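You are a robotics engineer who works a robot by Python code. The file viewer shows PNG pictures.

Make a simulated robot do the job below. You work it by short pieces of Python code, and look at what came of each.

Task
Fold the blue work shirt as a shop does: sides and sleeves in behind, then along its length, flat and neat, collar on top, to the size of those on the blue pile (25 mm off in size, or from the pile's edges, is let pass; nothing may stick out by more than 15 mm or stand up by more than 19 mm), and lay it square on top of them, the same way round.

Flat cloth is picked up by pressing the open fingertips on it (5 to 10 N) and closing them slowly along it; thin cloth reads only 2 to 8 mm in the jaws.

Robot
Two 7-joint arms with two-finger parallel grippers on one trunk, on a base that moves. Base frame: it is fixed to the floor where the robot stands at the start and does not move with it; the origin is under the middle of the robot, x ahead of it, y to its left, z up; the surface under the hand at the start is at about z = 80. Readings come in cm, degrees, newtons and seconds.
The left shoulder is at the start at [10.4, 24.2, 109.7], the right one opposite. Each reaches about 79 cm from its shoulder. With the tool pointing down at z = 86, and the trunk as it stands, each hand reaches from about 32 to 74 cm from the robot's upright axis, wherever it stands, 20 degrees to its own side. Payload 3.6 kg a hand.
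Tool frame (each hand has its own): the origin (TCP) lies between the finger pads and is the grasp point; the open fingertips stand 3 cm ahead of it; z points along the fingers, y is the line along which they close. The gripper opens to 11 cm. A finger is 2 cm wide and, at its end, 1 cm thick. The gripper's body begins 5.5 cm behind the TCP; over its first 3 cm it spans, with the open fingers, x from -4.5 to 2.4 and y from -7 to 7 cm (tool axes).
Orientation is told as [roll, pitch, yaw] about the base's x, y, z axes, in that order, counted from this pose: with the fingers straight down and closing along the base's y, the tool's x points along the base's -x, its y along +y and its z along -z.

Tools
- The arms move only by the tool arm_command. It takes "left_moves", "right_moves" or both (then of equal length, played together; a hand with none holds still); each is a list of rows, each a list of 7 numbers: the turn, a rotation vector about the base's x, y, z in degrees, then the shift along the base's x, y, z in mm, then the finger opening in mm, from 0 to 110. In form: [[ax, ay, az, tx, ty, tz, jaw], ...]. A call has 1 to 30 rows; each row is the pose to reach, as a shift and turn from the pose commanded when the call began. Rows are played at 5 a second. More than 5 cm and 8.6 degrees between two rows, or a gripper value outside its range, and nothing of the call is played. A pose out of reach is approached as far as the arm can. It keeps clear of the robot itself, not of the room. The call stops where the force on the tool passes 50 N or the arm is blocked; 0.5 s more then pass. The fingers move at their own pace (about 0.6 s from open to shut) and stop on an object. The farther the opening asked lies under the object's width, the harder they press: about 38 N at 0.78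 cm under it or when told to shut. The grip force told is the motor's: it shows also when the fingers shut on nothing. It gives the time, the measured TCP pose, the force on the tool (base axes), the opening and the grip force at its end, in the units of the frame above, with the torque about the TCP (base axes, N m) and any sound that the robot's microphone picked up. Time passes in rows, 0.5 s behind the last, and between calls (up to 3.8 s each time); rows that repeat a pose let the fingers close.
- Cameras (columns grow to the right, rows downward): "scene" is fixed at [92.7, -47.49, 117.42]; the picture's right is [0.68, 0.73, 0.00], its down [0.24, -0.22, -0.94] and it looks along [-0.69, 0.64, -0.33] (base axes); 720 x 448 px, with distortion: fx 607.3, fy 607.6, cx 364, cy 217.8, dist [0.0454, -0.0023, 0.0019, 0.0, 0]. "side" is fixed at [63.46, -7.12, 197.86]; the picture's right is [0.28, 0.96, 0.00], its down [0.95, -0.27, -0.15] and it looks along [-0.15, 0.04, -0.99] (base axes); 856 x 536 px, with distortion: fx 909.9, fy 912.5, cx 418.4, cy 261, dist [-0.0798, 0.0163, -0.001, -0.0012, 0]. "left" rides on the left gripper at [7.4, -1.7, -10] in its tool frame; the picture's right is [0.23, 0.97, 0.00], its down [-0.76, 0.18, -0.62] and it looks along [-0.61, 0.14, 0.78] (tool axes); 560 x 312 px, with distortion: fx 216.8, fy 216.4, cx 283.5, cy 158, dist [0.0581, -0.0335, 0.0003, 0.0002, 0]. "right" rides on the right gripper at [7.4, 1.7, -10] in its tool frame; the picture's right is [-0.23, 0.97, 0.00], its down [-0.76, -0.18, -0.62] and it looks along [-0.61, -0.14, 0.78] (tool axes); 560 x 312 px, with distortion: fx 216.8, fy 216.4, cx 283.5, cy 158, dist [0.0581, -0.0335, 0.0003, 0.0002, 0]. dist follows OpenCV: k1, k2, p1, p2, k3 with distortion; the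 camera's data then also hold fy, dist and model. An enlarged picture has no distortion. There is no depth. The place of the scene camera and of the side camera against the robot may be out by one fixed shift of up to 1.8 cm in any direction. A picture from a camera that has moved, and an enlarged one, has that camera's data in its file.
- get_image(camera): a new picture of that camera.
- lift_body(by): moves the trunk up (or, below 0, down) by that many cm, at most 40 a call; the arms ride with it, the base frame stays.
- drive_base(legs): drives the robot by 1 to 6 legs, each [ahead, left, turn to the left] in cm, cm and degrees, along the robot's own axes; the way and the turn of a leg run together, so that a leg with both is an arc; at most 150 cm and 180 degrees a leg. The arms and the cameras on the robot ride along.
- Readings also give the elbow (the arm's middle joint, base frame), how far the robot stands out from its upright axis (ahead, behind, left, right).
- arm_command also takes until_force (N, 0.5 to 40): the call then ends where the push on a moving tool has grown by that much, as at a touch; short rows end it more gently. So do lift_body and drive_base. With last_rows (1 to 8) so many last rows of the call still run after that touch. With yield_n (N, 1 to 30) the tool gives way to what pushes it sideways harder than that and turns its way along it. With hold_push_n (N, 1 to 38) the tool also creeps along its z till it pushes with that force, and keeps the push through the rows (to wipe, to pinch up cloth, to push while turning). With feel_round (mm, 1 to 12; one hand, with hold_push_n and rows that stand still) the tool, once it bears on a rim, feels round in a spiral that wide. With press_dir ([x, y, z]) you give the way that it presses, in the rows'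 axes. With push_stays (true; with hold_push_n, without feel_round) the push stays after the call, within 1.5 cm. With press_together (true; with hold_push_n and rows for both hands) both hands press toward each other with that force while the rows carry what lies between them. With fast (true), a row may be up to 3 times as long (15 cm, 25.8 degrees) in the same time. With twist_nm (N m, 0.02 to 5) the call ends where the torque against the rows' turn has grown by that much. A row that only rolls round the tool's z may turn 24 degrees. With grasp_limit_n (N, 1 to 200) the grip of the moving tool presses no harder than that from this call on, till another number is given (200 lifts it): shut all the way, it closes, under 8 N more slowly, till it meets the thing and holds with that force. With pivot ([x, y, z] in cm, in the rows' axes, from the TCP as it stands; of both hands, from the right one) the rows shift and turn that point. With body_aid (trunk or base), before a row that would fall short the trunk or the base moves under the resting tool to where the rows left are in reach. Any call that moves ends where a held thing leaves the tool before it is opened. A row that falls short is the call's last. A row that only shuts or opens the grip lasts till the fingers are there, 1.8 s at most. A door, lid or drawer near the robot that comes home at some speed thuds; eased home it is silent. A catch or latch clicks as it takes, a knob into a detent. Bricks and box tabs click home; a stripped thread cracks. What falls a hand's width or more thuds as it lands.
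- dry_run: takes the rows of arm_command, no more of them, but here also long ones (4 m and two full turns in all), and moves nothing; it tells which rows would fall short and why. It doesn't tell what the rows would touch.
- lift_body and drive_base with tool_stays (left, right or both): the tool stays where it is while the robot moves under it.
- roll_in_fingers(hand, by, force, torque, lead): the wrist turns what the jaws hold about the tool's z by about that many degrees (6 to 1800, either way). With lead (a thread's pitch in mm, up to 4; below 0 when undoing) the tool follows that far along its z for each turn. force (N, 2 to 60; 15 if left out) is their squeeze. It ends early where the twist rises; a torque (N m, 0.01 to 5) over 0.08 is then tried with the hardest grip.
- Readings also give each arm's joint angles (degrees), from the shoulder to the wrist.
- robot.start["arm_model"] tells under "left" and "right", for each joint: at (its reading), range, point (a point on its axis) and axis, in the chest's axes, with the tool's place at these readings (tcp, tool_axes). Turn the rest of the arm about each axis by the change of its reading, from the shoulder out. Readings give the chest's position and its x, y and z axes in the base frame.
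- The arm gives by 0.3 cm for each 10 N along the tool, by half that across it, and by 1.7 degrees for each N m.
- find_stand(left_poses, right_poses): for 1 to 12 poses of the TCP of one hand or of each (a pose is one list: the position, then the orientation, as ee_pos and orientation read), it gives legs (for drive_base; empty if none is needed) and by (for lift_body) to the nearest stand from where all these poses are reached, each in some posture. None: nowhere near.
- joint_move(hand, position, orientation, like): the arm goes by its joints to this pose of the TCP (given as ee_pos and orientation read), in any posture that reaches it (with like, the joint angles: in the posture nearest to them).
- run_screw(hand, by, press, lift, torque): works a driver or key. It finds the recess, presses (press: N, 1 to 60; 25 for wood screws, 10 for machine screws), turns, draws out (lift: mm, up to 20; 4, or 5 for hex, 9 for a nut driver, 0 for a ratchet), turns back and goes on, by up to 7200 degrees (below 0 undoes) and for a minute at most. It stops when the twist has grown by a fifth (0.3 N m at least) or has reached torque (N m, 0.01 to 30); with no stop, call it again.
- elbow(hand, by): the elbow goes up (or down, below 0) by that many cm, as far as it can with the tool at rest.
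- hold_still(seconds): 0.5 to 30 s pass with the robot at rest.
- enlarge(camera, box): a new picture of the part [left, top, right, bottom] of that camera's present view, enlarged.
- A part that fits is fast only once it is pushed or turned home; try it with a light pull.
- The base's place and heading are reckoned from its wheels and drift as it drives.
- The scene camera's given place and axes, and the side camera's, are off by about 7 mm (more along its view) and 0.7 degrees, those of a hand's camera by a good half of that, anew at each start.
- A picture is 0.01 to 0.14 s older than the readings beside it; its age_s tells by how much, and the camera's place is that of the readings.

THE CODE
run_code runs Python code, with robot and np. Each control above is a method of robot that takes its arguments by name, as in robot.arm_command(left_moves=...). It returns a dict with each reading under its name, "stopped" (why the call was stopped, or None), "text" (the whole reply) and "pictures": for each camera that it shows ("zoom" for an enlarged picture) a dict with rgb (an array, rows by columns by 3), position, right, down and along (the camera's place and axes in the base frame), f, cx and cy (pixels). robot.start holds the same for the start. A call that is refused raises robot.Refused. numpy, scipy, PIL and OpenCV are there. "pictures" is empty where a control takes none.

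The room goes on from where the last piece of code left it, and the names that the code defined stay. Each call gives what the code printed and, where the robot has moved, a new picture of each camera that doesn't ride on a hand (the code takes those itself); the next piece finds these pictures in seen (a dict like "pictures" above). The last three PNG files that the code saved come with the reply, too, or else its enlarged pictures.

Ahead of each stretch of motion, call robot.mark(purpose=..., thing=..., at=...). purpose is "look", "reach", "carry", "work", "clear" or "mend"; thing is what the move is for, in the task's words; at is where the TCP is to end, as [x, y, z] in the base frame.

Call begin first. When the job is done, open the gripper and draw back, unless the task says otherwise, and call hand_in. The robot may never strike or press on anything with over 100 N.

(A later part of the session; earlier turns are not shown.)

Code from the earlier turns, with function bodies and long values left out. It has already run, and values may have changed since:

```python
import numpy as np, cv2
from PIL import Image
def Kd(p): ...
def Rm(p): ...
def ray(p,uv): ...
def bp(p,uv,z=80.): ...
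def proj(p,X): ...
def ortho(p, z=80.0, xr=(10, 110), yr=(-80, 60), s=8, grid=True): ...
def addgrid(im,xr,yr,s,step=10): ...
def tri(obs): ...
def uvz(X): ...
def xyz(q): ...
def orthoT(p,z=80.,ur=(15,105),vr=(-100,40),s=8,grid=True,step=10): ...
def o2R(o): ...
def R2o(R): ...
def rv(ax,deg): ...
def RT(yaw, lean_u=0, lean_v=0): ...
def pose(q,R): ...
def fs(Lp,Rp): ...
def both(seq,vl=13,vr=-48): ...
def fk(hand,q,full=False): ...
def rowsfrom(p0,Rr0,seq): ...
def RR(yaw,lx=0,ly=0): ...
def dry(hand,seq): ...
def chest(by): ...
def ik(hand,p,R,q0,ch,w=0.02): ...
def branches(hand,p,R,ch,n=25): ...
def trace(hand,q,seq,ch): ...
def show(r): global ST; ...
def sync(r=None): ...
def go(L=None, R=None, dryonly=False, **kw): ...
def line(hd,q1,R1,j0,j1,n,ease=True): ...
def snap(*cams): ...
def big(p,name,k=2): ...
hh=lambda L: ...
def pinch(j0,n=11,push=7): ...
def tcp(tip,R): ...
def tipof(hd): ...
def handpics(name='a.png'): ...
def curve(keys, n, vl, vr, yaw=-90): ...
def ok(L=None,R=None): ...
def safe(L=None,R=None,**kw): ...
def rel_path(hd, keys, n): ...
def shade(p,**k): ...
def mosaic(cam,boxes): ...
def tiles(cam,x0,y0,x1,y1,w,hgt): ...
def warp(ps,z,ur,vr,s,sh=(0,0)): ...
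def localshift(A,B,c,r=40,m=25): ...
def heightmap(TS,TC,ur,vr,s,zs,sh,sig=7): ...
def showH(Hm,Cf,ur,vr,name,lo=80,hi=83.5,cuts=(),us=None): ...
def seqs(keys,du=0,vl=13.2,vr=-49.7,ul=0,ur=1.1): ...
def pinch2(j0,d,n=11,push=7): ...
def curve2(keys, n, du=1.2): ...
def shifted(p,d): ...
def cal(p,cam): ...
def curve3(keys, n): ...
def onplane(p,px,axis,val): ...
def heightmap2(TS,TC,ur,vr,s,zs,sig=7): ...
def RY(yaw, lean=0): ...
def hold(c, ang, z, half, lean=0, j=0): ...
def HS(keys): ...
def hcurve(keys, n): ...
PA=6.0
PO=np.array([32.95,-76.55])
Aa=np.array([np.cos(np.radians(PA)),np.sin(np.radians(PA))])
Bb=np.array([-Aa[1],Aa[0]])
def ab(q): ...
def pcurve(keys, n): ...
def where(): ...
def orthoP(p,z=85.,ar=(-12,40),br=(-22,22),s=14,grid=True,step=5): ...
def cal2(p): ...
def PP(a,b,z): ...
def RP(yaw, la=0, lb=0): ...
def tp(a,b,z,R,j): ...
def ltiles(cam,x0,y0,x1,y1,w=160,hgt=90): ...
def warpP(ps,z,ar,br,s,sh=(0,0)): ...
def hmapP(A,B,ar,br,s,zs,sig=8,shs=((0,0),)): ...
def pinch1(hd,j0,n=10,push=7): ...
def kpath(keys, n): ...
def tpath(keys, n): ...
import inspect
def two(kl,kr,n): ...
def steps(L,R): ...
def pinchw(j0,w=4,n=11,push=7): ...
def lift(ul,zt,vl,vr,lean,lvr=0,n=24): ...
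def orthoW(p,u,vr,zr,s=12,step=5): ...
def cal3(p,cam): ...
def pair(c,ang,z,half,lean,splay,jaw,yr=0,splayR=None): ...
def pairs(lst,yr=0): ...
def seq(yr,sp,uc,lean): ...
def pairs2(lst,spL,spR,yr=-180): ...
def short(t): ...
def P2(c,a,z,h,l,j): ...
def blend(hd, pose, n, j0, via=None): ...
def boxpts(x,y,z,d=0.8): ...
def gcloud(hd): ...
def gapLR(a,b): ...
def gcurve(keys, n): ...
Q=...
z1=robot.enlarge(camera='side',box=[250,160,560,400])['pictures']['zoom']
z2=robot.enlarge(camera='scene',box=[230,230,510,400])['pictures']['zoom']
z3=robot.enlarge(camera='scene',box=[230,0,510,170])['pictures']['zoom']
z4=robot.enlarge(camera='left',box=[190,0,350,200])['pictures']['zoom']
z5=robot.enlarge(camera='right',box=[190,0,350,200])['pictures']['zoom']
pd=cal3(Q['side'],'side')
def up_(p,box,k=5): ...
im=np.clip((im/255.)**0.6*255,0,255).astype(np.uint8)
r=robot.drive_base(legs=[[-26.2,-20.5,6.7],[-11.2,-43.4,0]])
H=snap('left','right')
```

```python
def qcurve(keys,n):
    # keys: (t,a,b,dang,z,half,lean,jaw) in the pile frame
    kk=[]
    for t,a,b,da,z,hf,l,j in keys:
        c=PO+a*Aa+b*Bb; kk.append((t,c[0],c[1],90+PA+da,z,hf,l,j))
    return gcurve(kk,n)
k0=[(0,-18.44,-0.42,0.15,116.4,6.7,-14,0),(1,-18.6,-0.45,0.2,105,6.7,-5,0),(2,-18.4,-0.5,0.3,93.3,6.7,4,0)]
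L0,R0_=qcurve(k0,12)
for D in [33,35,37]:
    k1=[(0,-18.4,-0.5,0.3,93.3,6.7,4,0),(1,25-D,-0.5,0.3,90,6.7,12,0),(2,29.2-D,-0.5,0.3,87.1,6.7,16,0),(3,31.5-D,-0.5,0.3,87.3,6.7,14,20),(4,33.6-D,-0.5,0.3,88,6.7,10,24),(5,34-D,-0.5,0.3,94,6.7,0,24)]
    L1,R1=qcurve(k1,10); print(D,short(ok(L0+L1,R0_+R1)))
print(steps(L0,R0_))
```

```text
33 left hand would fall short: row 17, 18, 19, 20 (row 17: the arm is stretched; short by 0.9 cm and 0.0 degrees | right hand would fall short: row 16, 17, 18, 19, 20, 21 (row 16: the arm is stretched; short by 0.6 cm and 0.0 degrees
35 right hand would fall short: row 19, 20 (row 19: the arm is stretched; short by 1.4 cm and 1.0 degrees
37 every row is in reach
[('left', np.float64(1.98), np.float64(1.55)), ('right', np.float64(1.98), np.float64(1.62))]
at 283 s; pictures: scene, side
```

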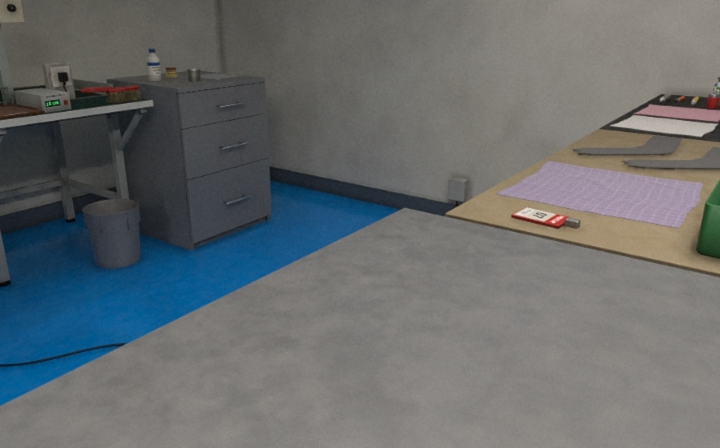

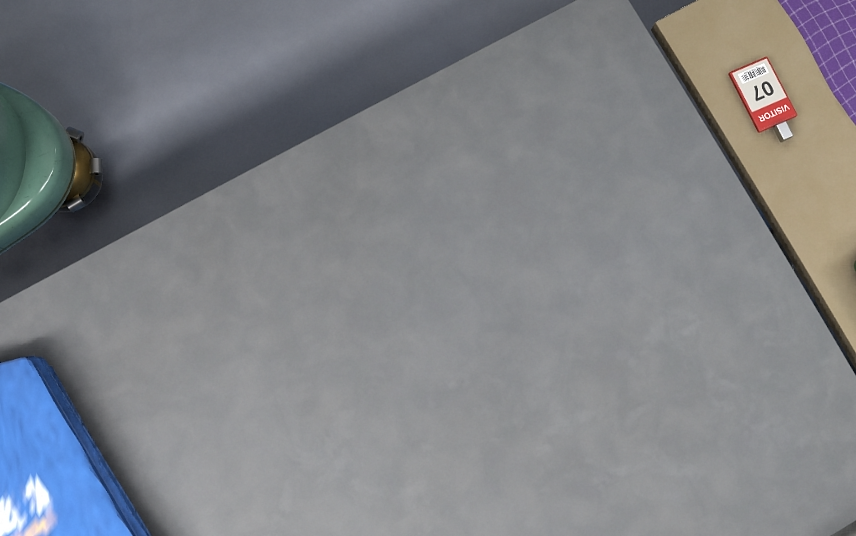

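```python
k0=[(0,-18.44,-0.42,0.15,116.4,6.7,-14,0),(0.7,-21.2,-0.45,0.2,114.8,6.7,-12,0),(1.7,-22,-0.45,0.2,105,6.7,-4,0),(3,-21,-0.5,0.3,93.3,6.7,4,0)]
L,R=qcurve(k0,15); print(steps(L,R))
robot.mark(purpose='carry',thing='blue work shirt',at=[float(x) for x in xyz(L[-1][0])])
r=safe(L,R); where()
H=snap('left','right')
Image.fromarray(np.hstack([H['left']['rgb'],H['right']['rgb']])).resize((1680,468),Image.LANCZOS).save('s3.png')
Image.fromarray(np.hstack([orthoP(H['left'],85,ar=(-15,42)),orthoP(H['right'],85,ar=(-15,42))])).save('o1.png')
```

```text
[('left', np.float64(2.34), np.float64(1.86)), ('right', np.float64(2.34), np.float64(1.86))]
stopped None clock 286.9
left uvz [ 11.46 -72.2   96.24] ori [-3.9, -8.1, -71.5] F [-0.5  -0.92 -0.3 ] gap 0.7 grip 11.4 q [ 106.   31. -110.  112.  119.  -78.   11.]
right uvz [ 13.09 -86.47  96.17] ori [-4.0, 10.0, -72.7] F [-0.09  1.04 -0.5 ] gap 0.67 grip 12.0 q [  95.   29.  -97.  109. -115.   88.  -37.]
base [-28.91 -84.41] 17.1 chest [-6.32, -87.28, 120.31]
a,b,da,z,half [-21.   -0.5   0.3  93.3   6.7]
at 287 s; pictures: scene, side, s3.png, o1.png
```

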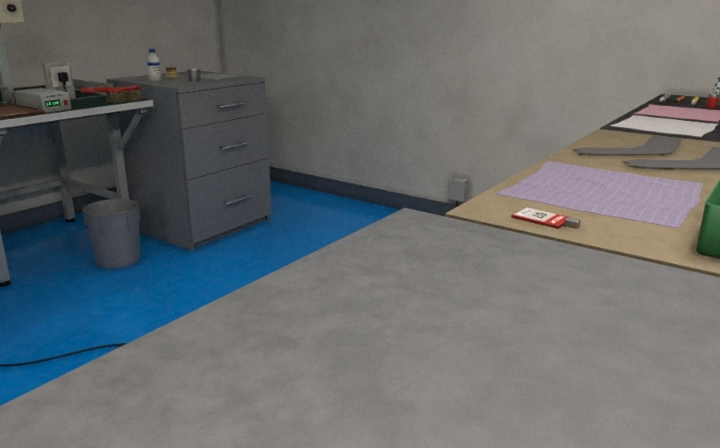

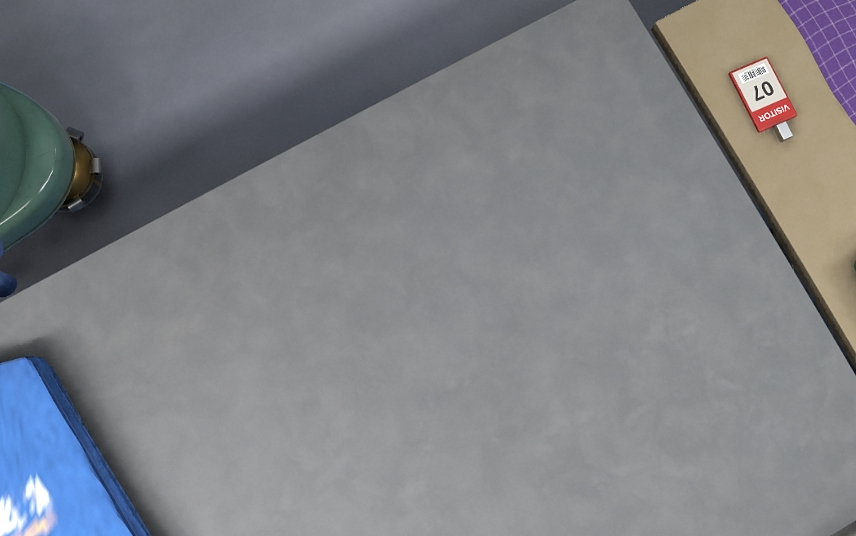

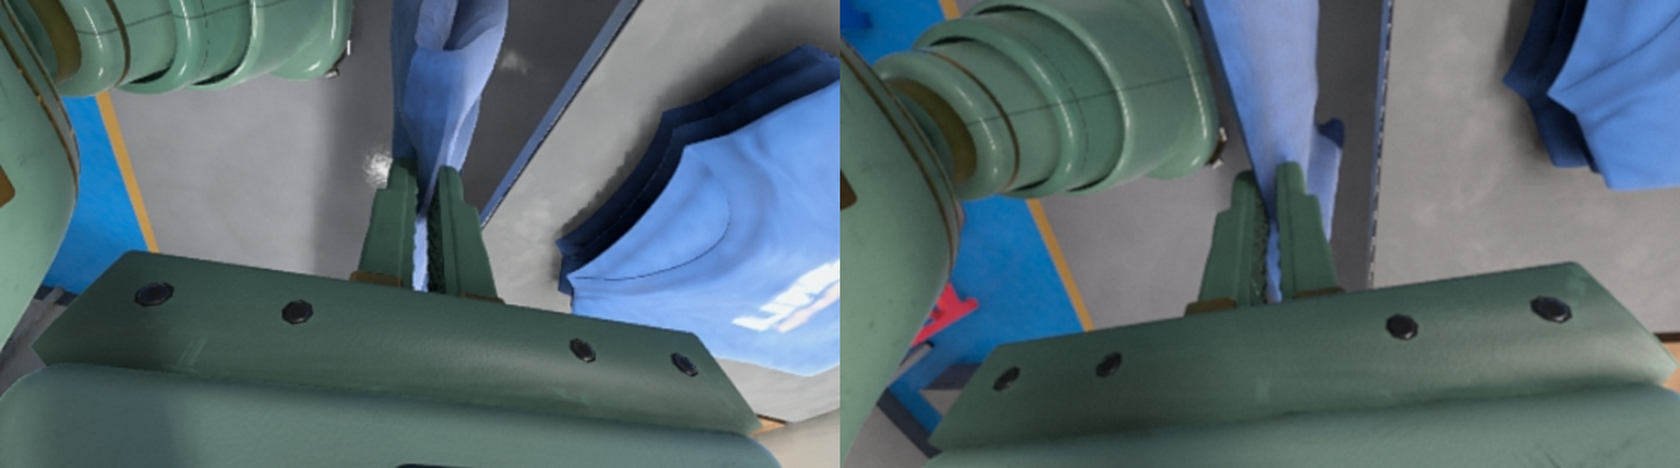

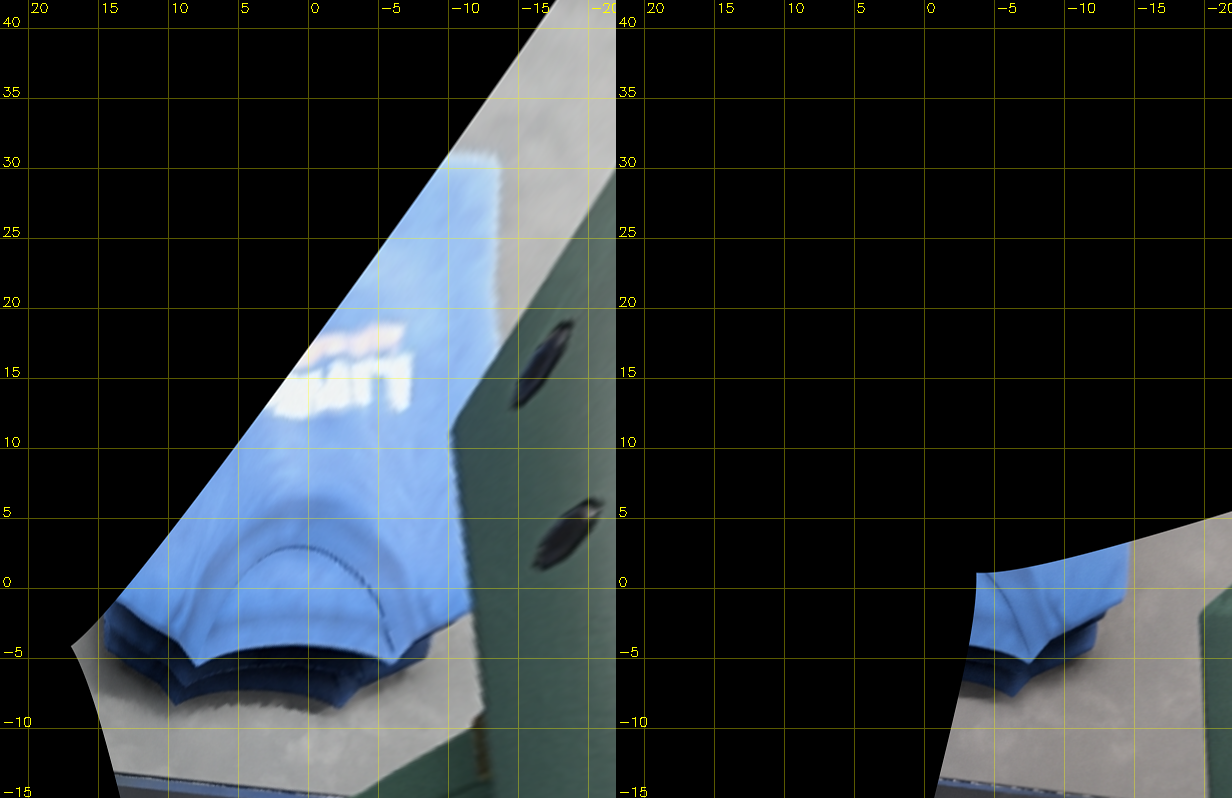

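```python
robot.mark(purpose='carry',thing='blue work shirt',at=[float(x) for x in xyz((48,-68,96.2))])
r=robot.drive_base(legs=[[37,0.8,0]]); show(r); sync(r); where()
H=snap('left','right')
Image.fromarray(np.hstack([H['left']['rgb'],H['right']['rgb']])).resize((1680,468),Image.LANCZOS).save('s3.png')
Image.fromarray(np.hstack([orthoP(H['left'],85,ar=(-15,42)),orthoP(H['right'],85,ar=(-15,42))])).save('o1.png')
z=robot.enlarge(camera='side',box=[0,230,260,536])['pictures']['zoom']; Image.fromarray(z['rgb']).save('o2.png')
```

```text
stopped None clock 292.8
left uvz [ 48.91 -67.91  96.19] ori [-3.9, -8.1, -71.5] F [-0.48 -0.82 -0.5 ] gap 0.7 grip 11.8 q [ 106.   31. -110.  112.  119.  -78.   11.]
right uvz [ 50.49 -82.15  96.22] ori [-4.1, 10.0, -72.8] F [-0.23  0.86 -0.7 ] gap 0.67 grip 12.3 q [  95.   29.  -97.  109. -115.   88.  -37.]
base [  8.27 -79.79] 17.3 chest [29.43, -75.36, 120.3]
a,b,da,z,half [16.61 -0.19  0.31 93.25  6.69]
at 294 s; pictures: scene, side, s3.png, o1.png, o2.png
```

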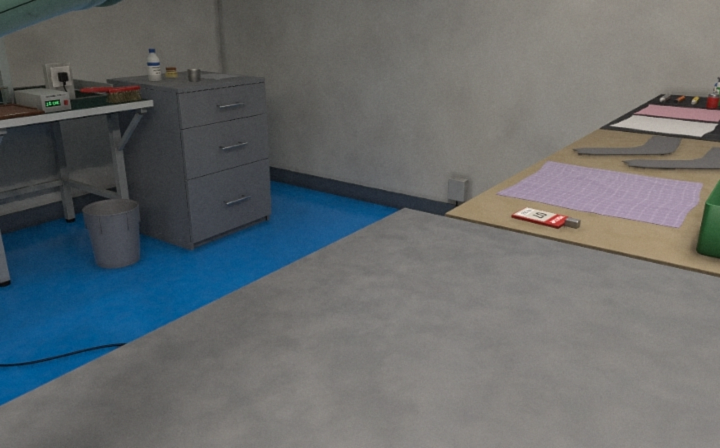

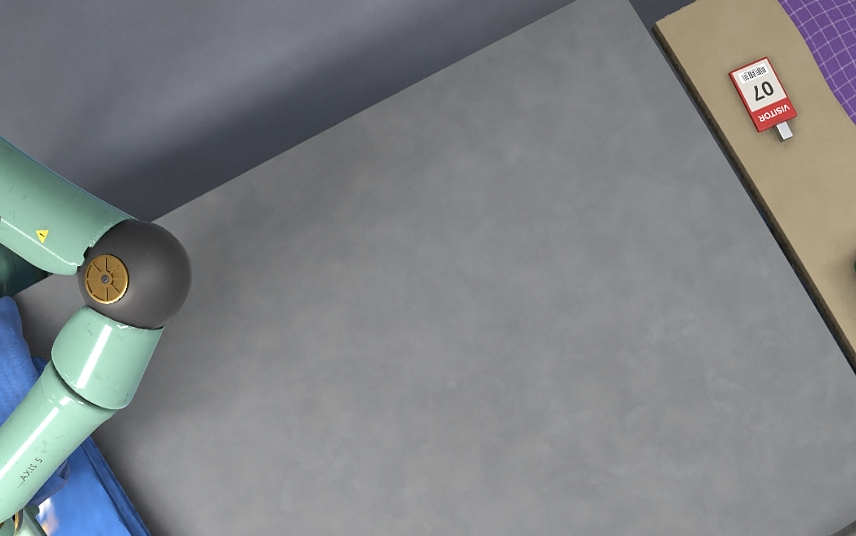

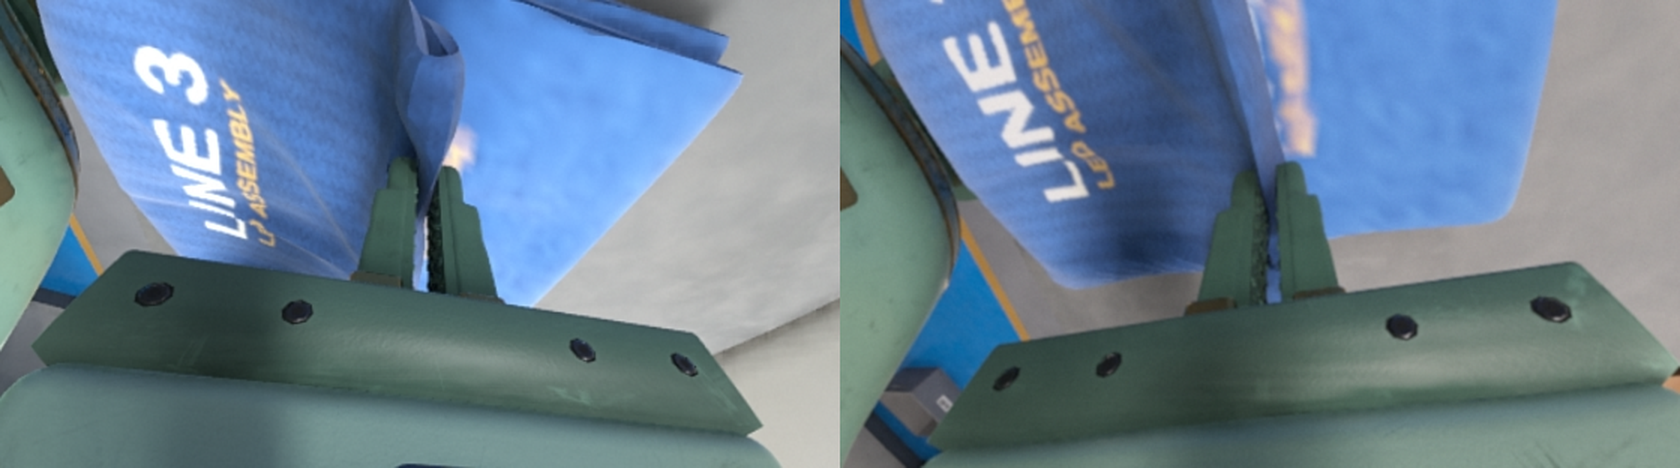

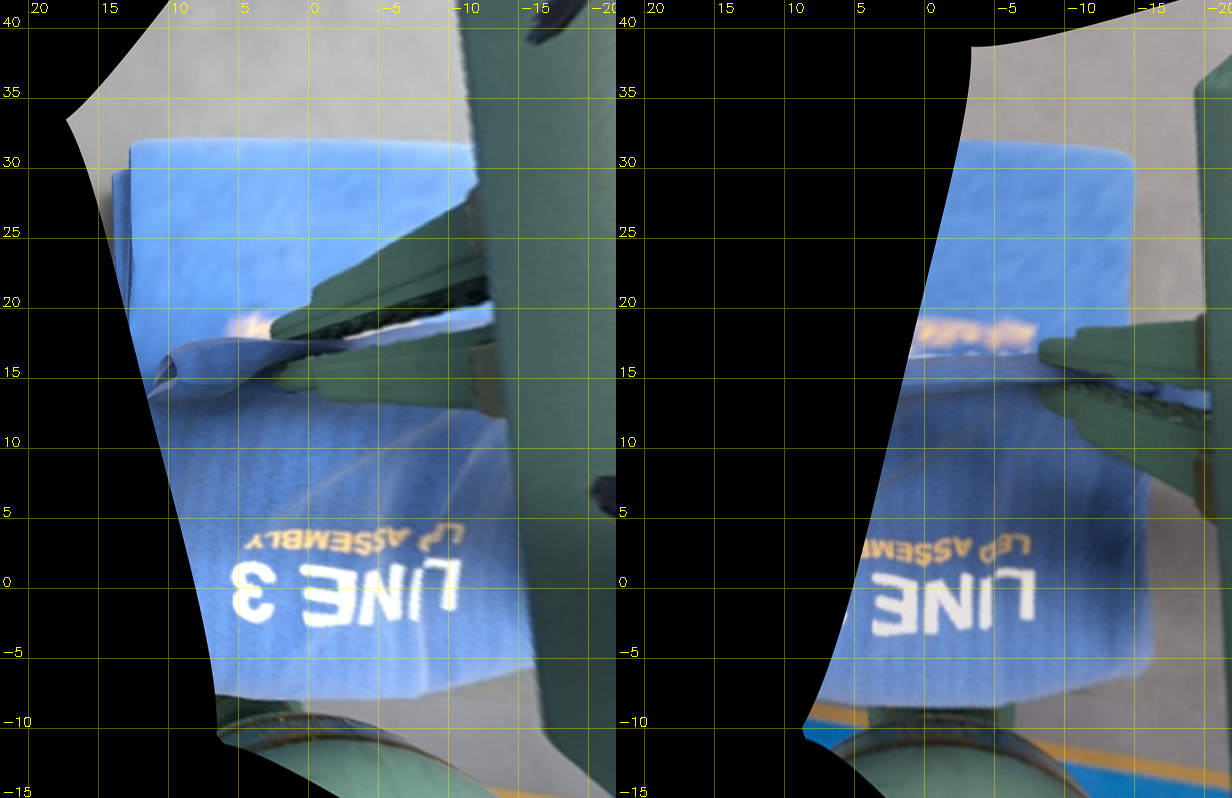

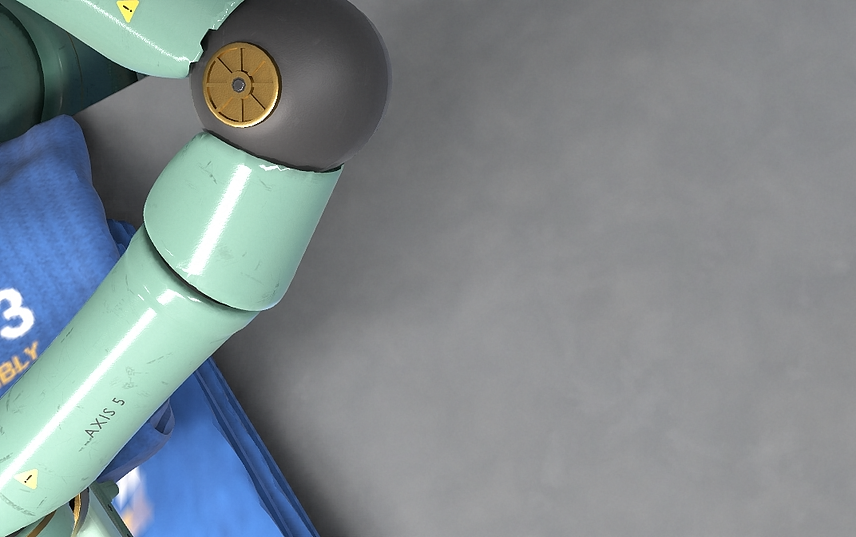

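```python
k1=[(0,16.61,-0.19,0.31,93.25,6.7,4,0),(1,21,-0.8,0.2,91.7,6.7,9,0),(2,25.5,-1.15,0.1,89.6,6.7,13,0),(2.8,28.3,-1.15,0,88,6.7,15.5,0),(3.3,29.3,-1.15,0,87.3,6.7,16,0)]
L,R=qcurve(k1,14); print(steps(L,R))
robot.mark(purpose='carry',thing='blue work shirt',at=[float(x) for x in xyz(L[-1][0])])
r=safe(L,R); where()
H=snap('left','right')
Image.fromarray(np.hstack([H['left']['rgb'],H['right']['rgb']])).resize((1680,468),Image.LANCZOS).save('s3.png')
Image.fromarray(np.hstack([orthoP(H['left'],87.5,ar=(-15,42)),orthoP(H['right'],87.5,ar=(-15,42))])).save('o1.png')
z=robot.enlarge(camera='side',box=[0,300,200,536])['pictures']['zoom']; Image.fromarray(z['rgb']).save('o2.png')
```

```text
[('left', np.float64(1.26), np.float64(1.42)), ('right', np.float64(1.26), np.float64(1.25))]
stopped None clock 297.0
left uvz [ 62.1  -67.49  90.19] ori [-16.1, -7.7, -70.0] F [-1.48 -0.71  1.8 ] gap 0.73 grip 12.2 q [  92.   11. -104.   55.  140.  -96.  -19.]
right uvz [ 63.64 -81.72  90.22] ori [-16.1, 9.6, -75.1] F [-0.41  0.49  0.  ] gap 0.67 grip 12.8 q [  90.   10. -101.   53. -100.   97.  -79.]
base [  8.26 -79.79] 17.3 chest [29.33, -75.36, 120.29]
a,b,da,z,half [29.3  -1.15  0.   87.3   6.7 ]
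at 299 s; pictures: scene, side, s3.png, o1.png, o2.png
```

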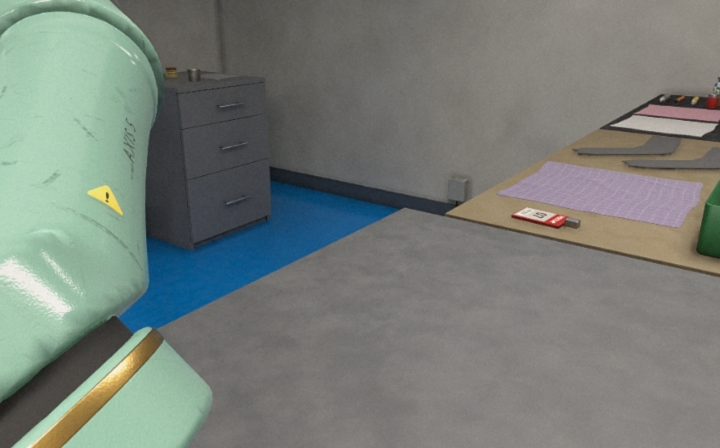

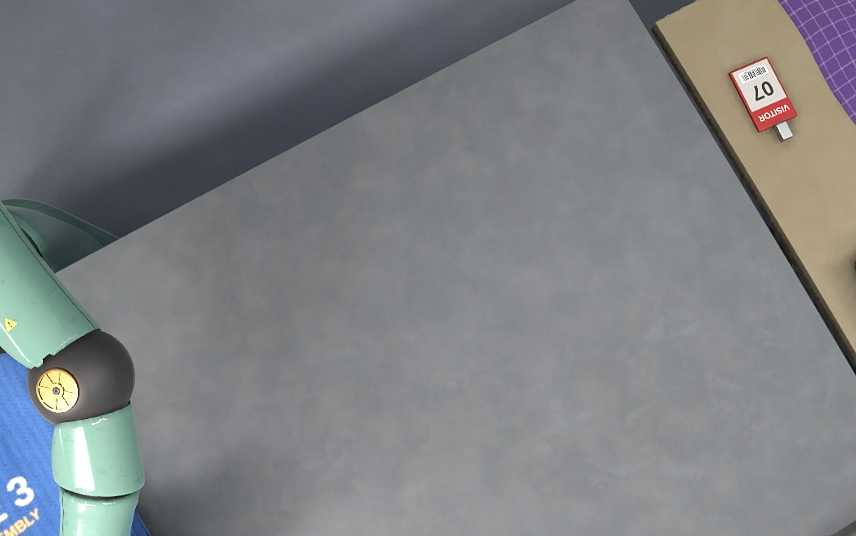

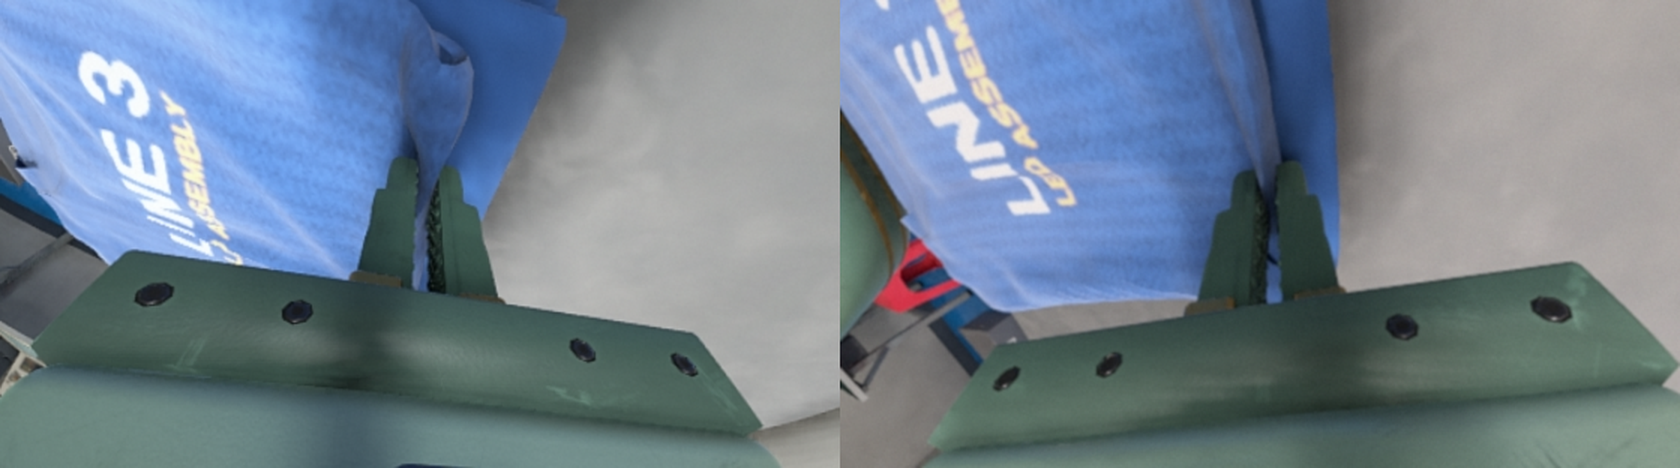

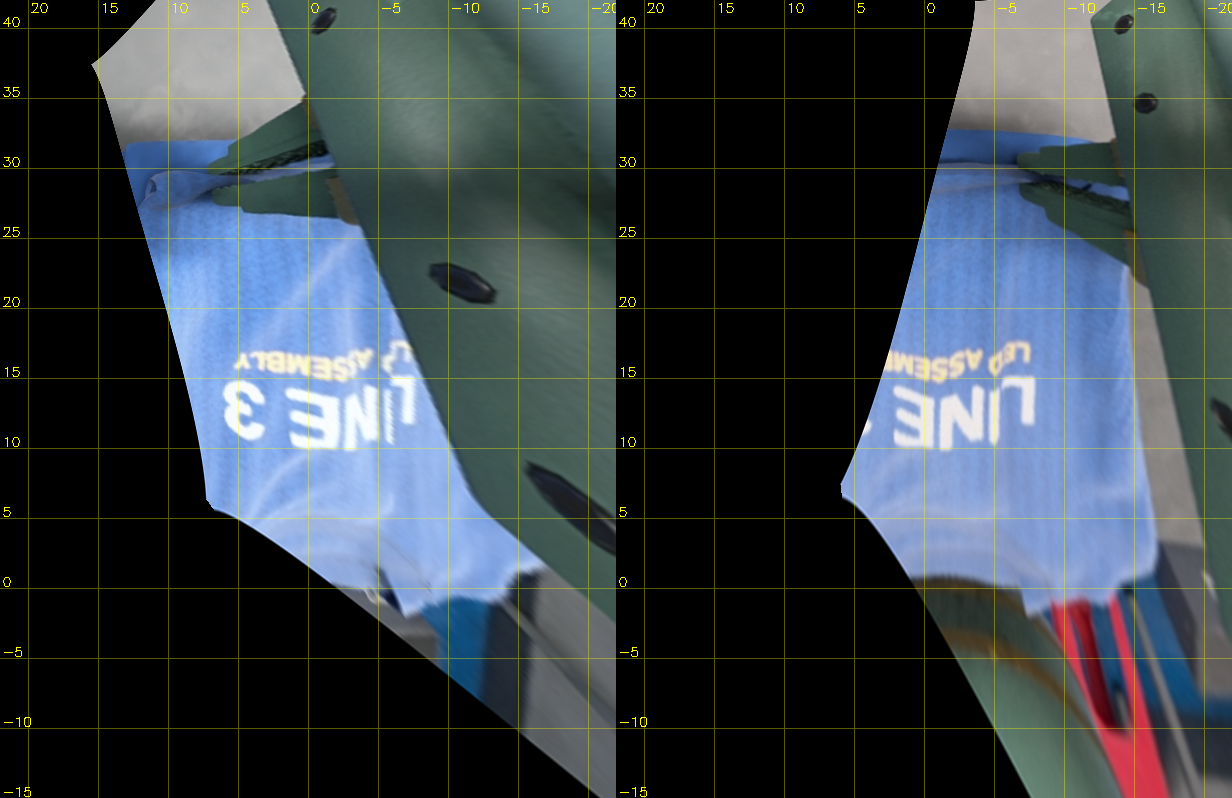

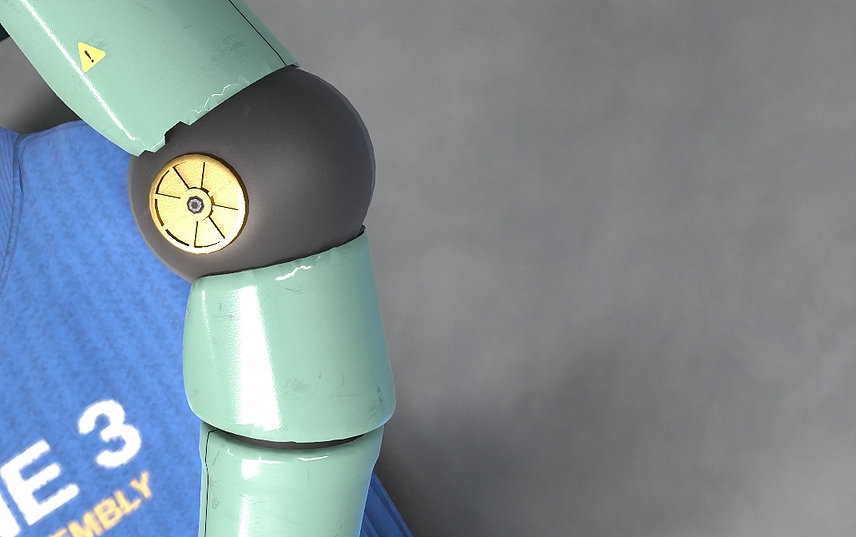

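```python
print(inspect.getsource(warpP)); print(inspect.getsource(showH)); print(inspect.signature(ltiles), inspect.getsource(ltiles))
zl=robot.enlarge(camera='left',box=[0,0,220,200])['pictures']['zoom']; zr=robot.enlarge(camera='right',box=[0,40,220,230])['pictures']['zoom']
Image.fromarray(np.vstack([zl['rgb'],zr['rgb']])).resize((1120,1248),Image.LANCZOS).save('o3.png')
Image.fromarray(np.hstack([orthoP(cal3(z,'side'),87.5,ar=(-10,36),br=(-2,22),s=20,step=2),orthoP(cal3(SIDE0,'side'),85,ar=(-10,36),br=(-2,22),s=20,step=2) if 'SIDE0' in globals() else orthoP(cal3(Q['side'],'side'),85,ar=(-10,36),br=(-2,22),s=20,step=2)])).save('o1.png')
```

```text
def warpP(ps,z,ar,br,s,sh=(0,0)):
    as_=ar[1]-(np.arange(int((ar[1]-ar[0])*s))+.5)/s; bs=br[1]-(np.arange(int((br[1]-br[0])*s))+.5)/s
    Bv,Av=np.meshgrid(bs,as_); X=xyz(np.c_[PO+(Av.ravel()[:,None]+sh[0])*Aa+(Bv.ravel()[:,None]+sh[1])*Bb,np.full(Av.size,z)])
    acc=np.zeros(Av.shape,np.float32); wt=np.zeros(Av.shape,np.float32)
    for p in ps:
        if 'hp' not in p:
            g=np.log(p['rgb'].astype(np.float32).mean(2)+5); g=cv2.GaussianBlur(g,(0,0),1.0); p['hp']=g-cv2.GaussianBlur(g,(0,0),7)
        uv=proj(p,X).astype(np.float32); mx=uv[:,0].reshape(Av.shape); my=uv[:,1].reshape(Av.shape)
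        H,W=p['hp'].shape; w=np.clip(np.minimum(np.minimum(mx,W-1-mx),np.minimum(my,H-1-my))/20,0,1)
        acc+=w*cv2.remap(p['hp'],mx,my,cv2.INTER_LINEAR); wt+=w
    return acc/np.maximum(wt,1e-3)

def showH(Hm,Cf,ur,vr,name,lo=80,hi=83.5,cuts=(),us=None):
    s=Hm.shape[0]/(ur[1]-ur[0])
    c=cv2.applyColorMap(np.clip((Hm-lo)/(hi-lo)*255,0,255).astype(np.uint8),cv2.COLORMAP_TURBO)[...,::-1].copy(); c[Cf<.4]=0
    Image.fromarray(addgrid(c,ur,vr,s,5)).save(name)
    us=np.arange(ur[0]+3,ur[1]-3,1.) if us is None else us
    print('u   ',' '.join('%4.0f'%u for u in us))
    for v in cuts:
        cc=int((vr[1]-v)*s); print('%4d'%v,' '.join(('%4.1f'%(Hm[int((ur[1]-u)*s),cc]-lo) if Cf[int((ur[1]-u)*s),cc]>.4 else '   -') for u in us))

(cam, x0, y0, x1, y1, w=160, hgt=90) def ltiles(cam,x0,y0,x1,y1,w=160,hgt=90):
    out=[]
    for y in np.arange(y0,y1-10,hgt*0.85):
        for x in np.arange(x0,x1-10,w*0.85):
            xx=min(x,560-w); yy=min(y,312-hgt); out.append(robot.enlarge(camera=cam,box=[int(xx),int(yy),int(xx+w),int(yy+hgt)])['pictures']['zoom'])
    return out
at 301 s; pictures: o3.png, o1.png
```

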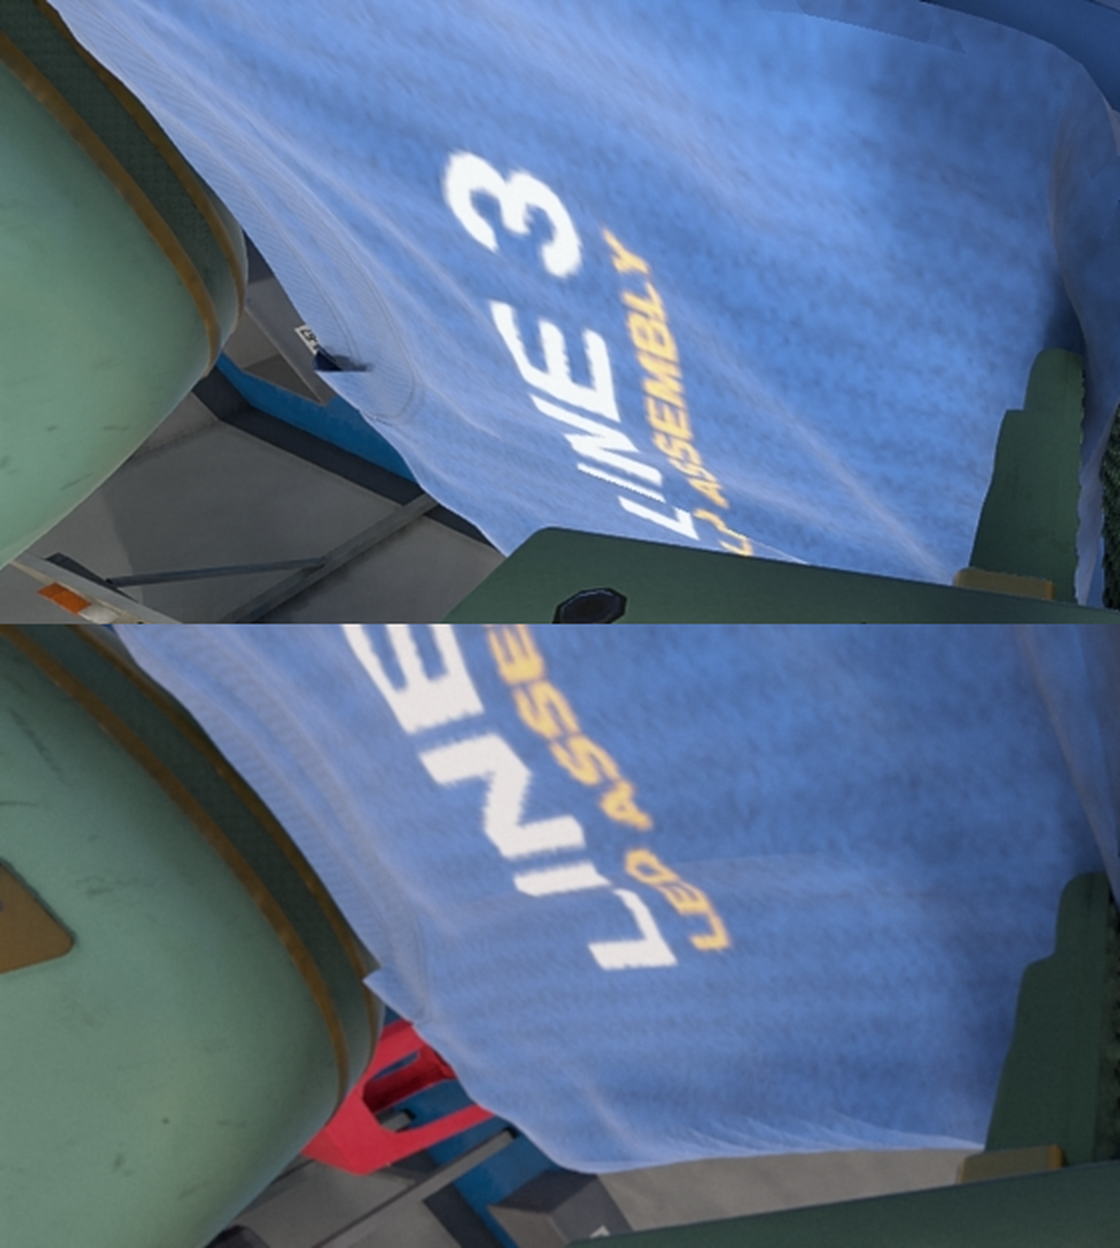

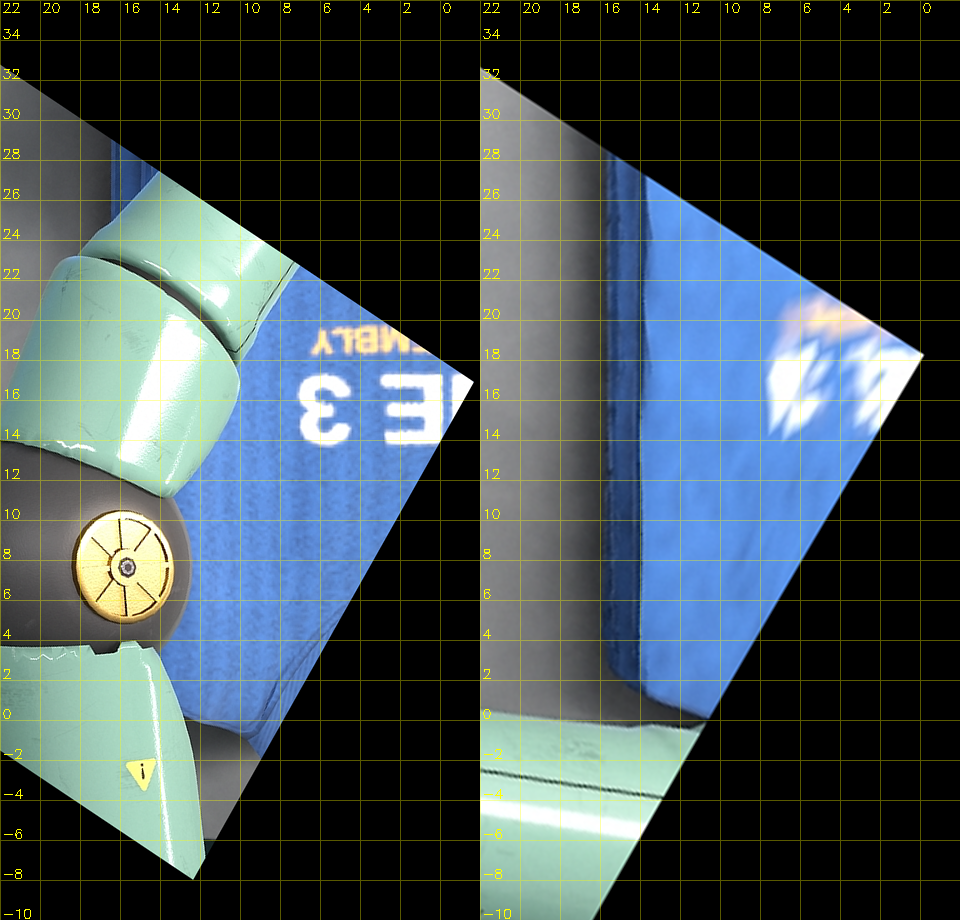

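```python
k1=[(0,29.3,-1.15,0,87.3,6.7,16,0),(1,29.95,-1.1,0,87.2,6.7,16,0),(1.6,30.0,-1.1,0,87.2,6.7,16,0),(2.8,30.2,-1.1,0,87.2,6.7,15,18),(4,31.7,-1.1,0,87.35,6.7,12.5,22),(5.2,33.6,-1.1,0,87.8,6.7,9,24),(6.2,34.6,-1.1,0,90,6.8,5,26),(7.4,33,-1.1,0,95.5,7.2,0,30)]
L,R=qcurve(k1,16); print(steps(L,R))
robot.mark(purpose='clear',thing='blue work shirt',at=[float(x) for x in xyz(L[-1][0])])
r=safe(L,R); where()
H=snap('left','right')
Image.fromarray(np.hstack([H['left']['rgb'],H['right']['rgb']])).resize((1680,468),Image.LANCZOS).save('s3.png')
Image.fromarray(np.hstack([orthoP(H['left'],87.5,ar=(-15,42)),orthoP(H['right'],87.5,ar=(-15,42))])).save('o1.png')
```

```text
[('left', np.float64(2.76), np.float64(1.95)), ('right', np.float64(2.76), np.float64(1.95))]
stopped None clock 304.8
left uvz [ 64.98 -66.6   98.52] ori [-0.2, -8.0, -72.2] F [-0.73 -0.05  0.4 ] gap 3.08 grip 0.2 q [ 103.   18. -104.   70.  130.  -88.  -14.]
right uvz [ 66.64 -81.91  98.45] ori [0.0, 9.9, -72.3] F [0.75 0.15 0.8 ] gap 3.05 grip 0.0 q [  99.   17.  -99.   68. -106.   90.  -68.]
base [  8.26 -79.79] 17.3 chest [29.33, -75.37, 120.26]
a,b,da,z,half [33.  -1.1  0.  95.5  7.2]
at 305 s; pictures: scene, side, s3.png, o1.png
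```

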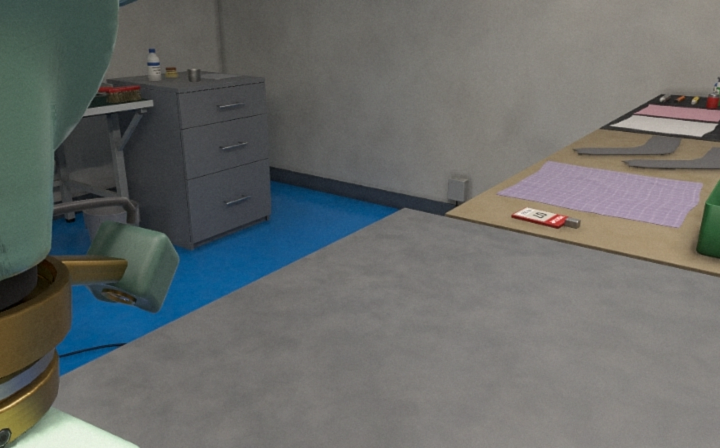

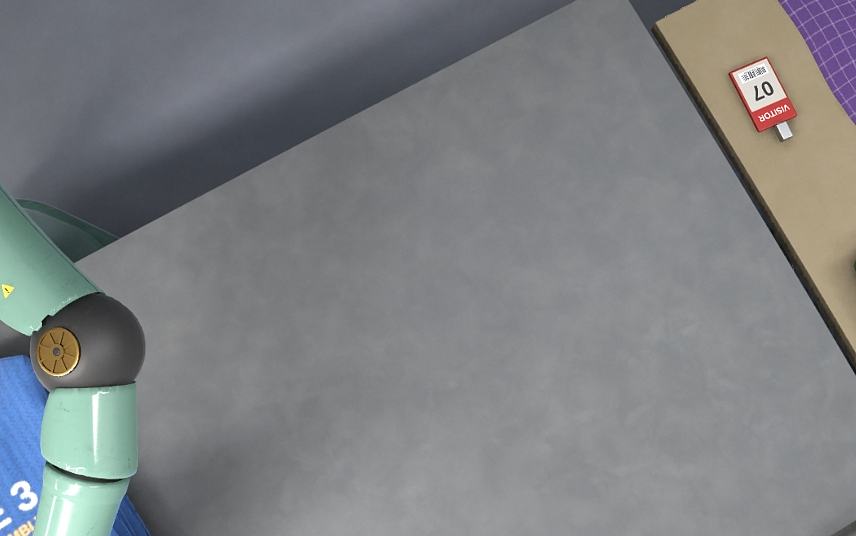

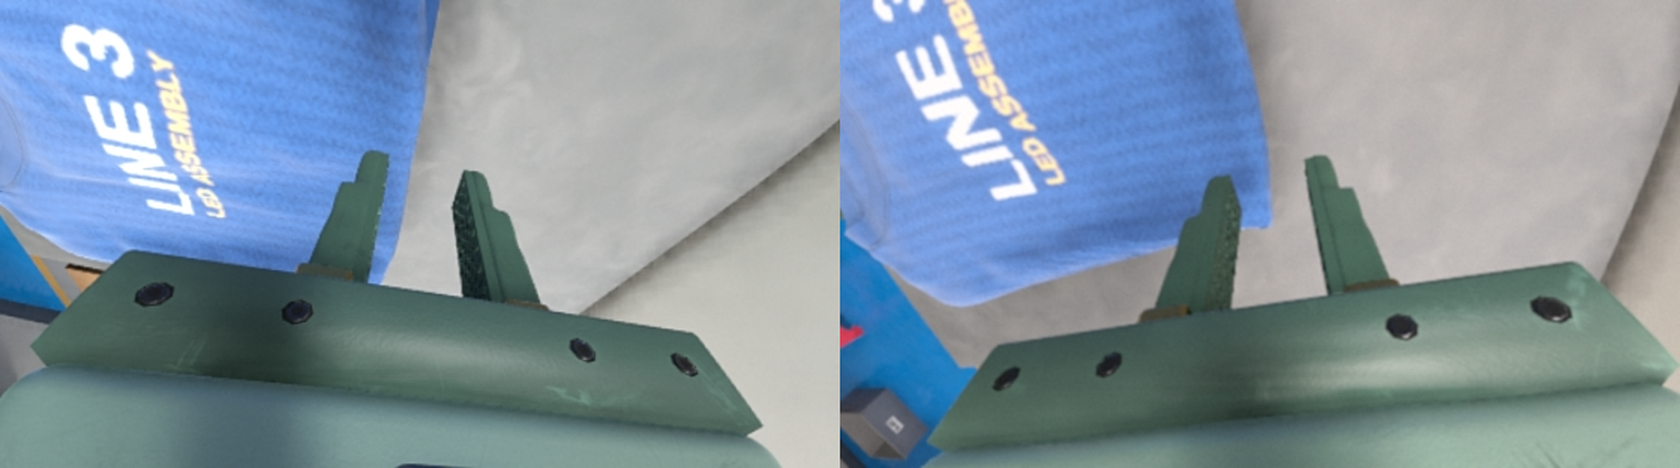

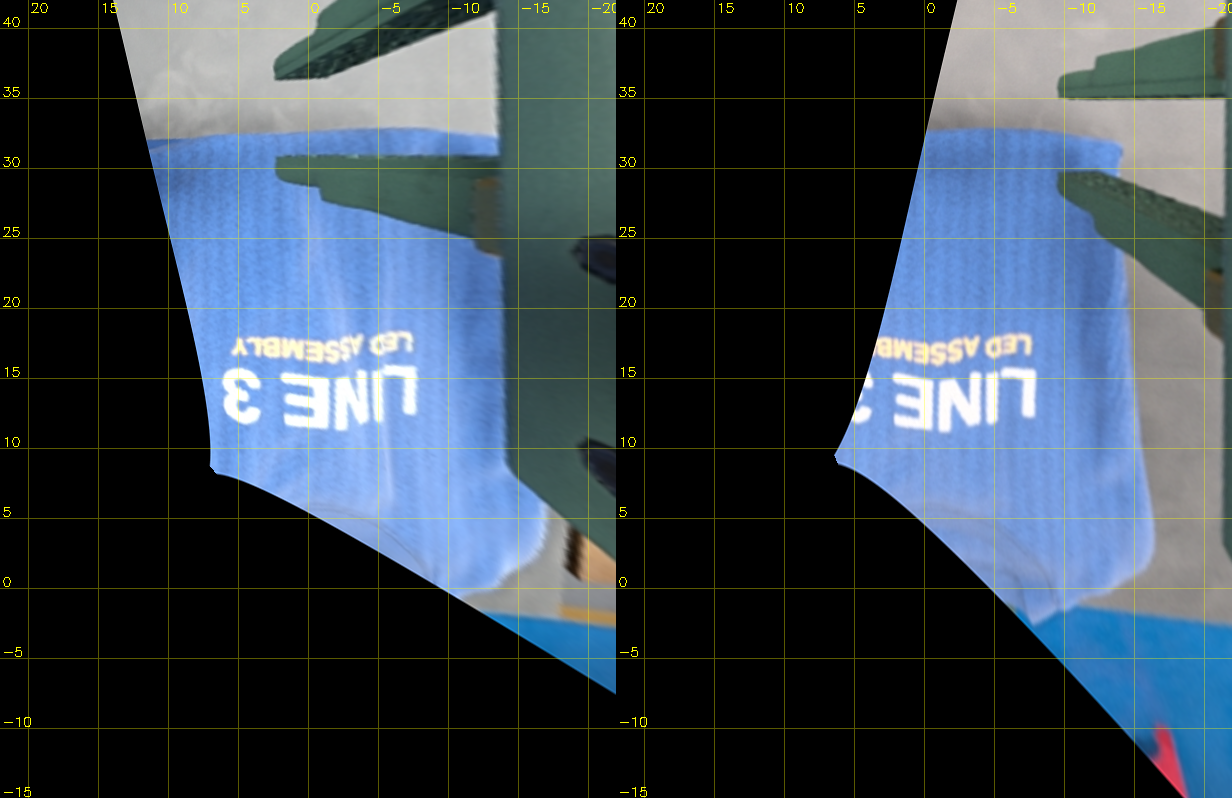

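```python
kl=[(0,33,6.1,95.5,-90,0,8,30),(1,24,10,102,-90,-3,6,45),(2,12,14,106,-90,-4,3,60)]
kr=[(0,33,-8.3,95.5,-90,0,-10,30),(1,24,-13.5,102,-90,-3,-22,45),(2,12,-19,106,-90,-4,-35,60)]
L,R=kpath(kl,12),kpath(kr,12); print(steps(L,R))
robot.mark(purpose='clear',thing='blue work shirt',at=[float(x) for x in xyz(L[-1][0])])
r=safe(L,R)
H=snap('left','right')
Image.fromarray(np.hstack([H['left']['rgb'],H['right']['rgb']])).resize((1680,468),Image.LANCZOS).save('s3.png')
Image.fromarray(np.hstack([orthoP(H['left'],87.5,ar=(-12,40)),orthoP(H['right'],87.5,ar=(-12,40))])).save('o1.png')
z=robot.enlarge(camera='side',box=[0,300,200,536])['pictures']['zoom']; Image.fromarray(z['rgb']).save('o2.png')
```

```text
[('left', np.float64(2.36), np.float64(0.7)), ('right', np.float64(2.48), np.float64(2.24))]
stopped None clock 307.8
left uvz [ 43.2  -61.22 109.02] ori [3.9, -3.1, -72.5] F [-0.1   0.02 -0.3 ] gap 6.05 grip 0.0 q [ 131.   45. -110.  131.  134.  -90.   18.]
right uvz [ 46.9  -95.92 108.39] ori [4.6, 35.1, -69.6] F [ 2.78 -0.38  0.  ] gap 6.05 grip 0.1 q [ 96.  73. -80. 132. -90.  77. -57.]
base [  8.26 -79.79] 17.3 chest [29.37, -75.4, 120.4]
at 308 s; pictures: scene, side, s3.png, o1.png, o2.png
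```

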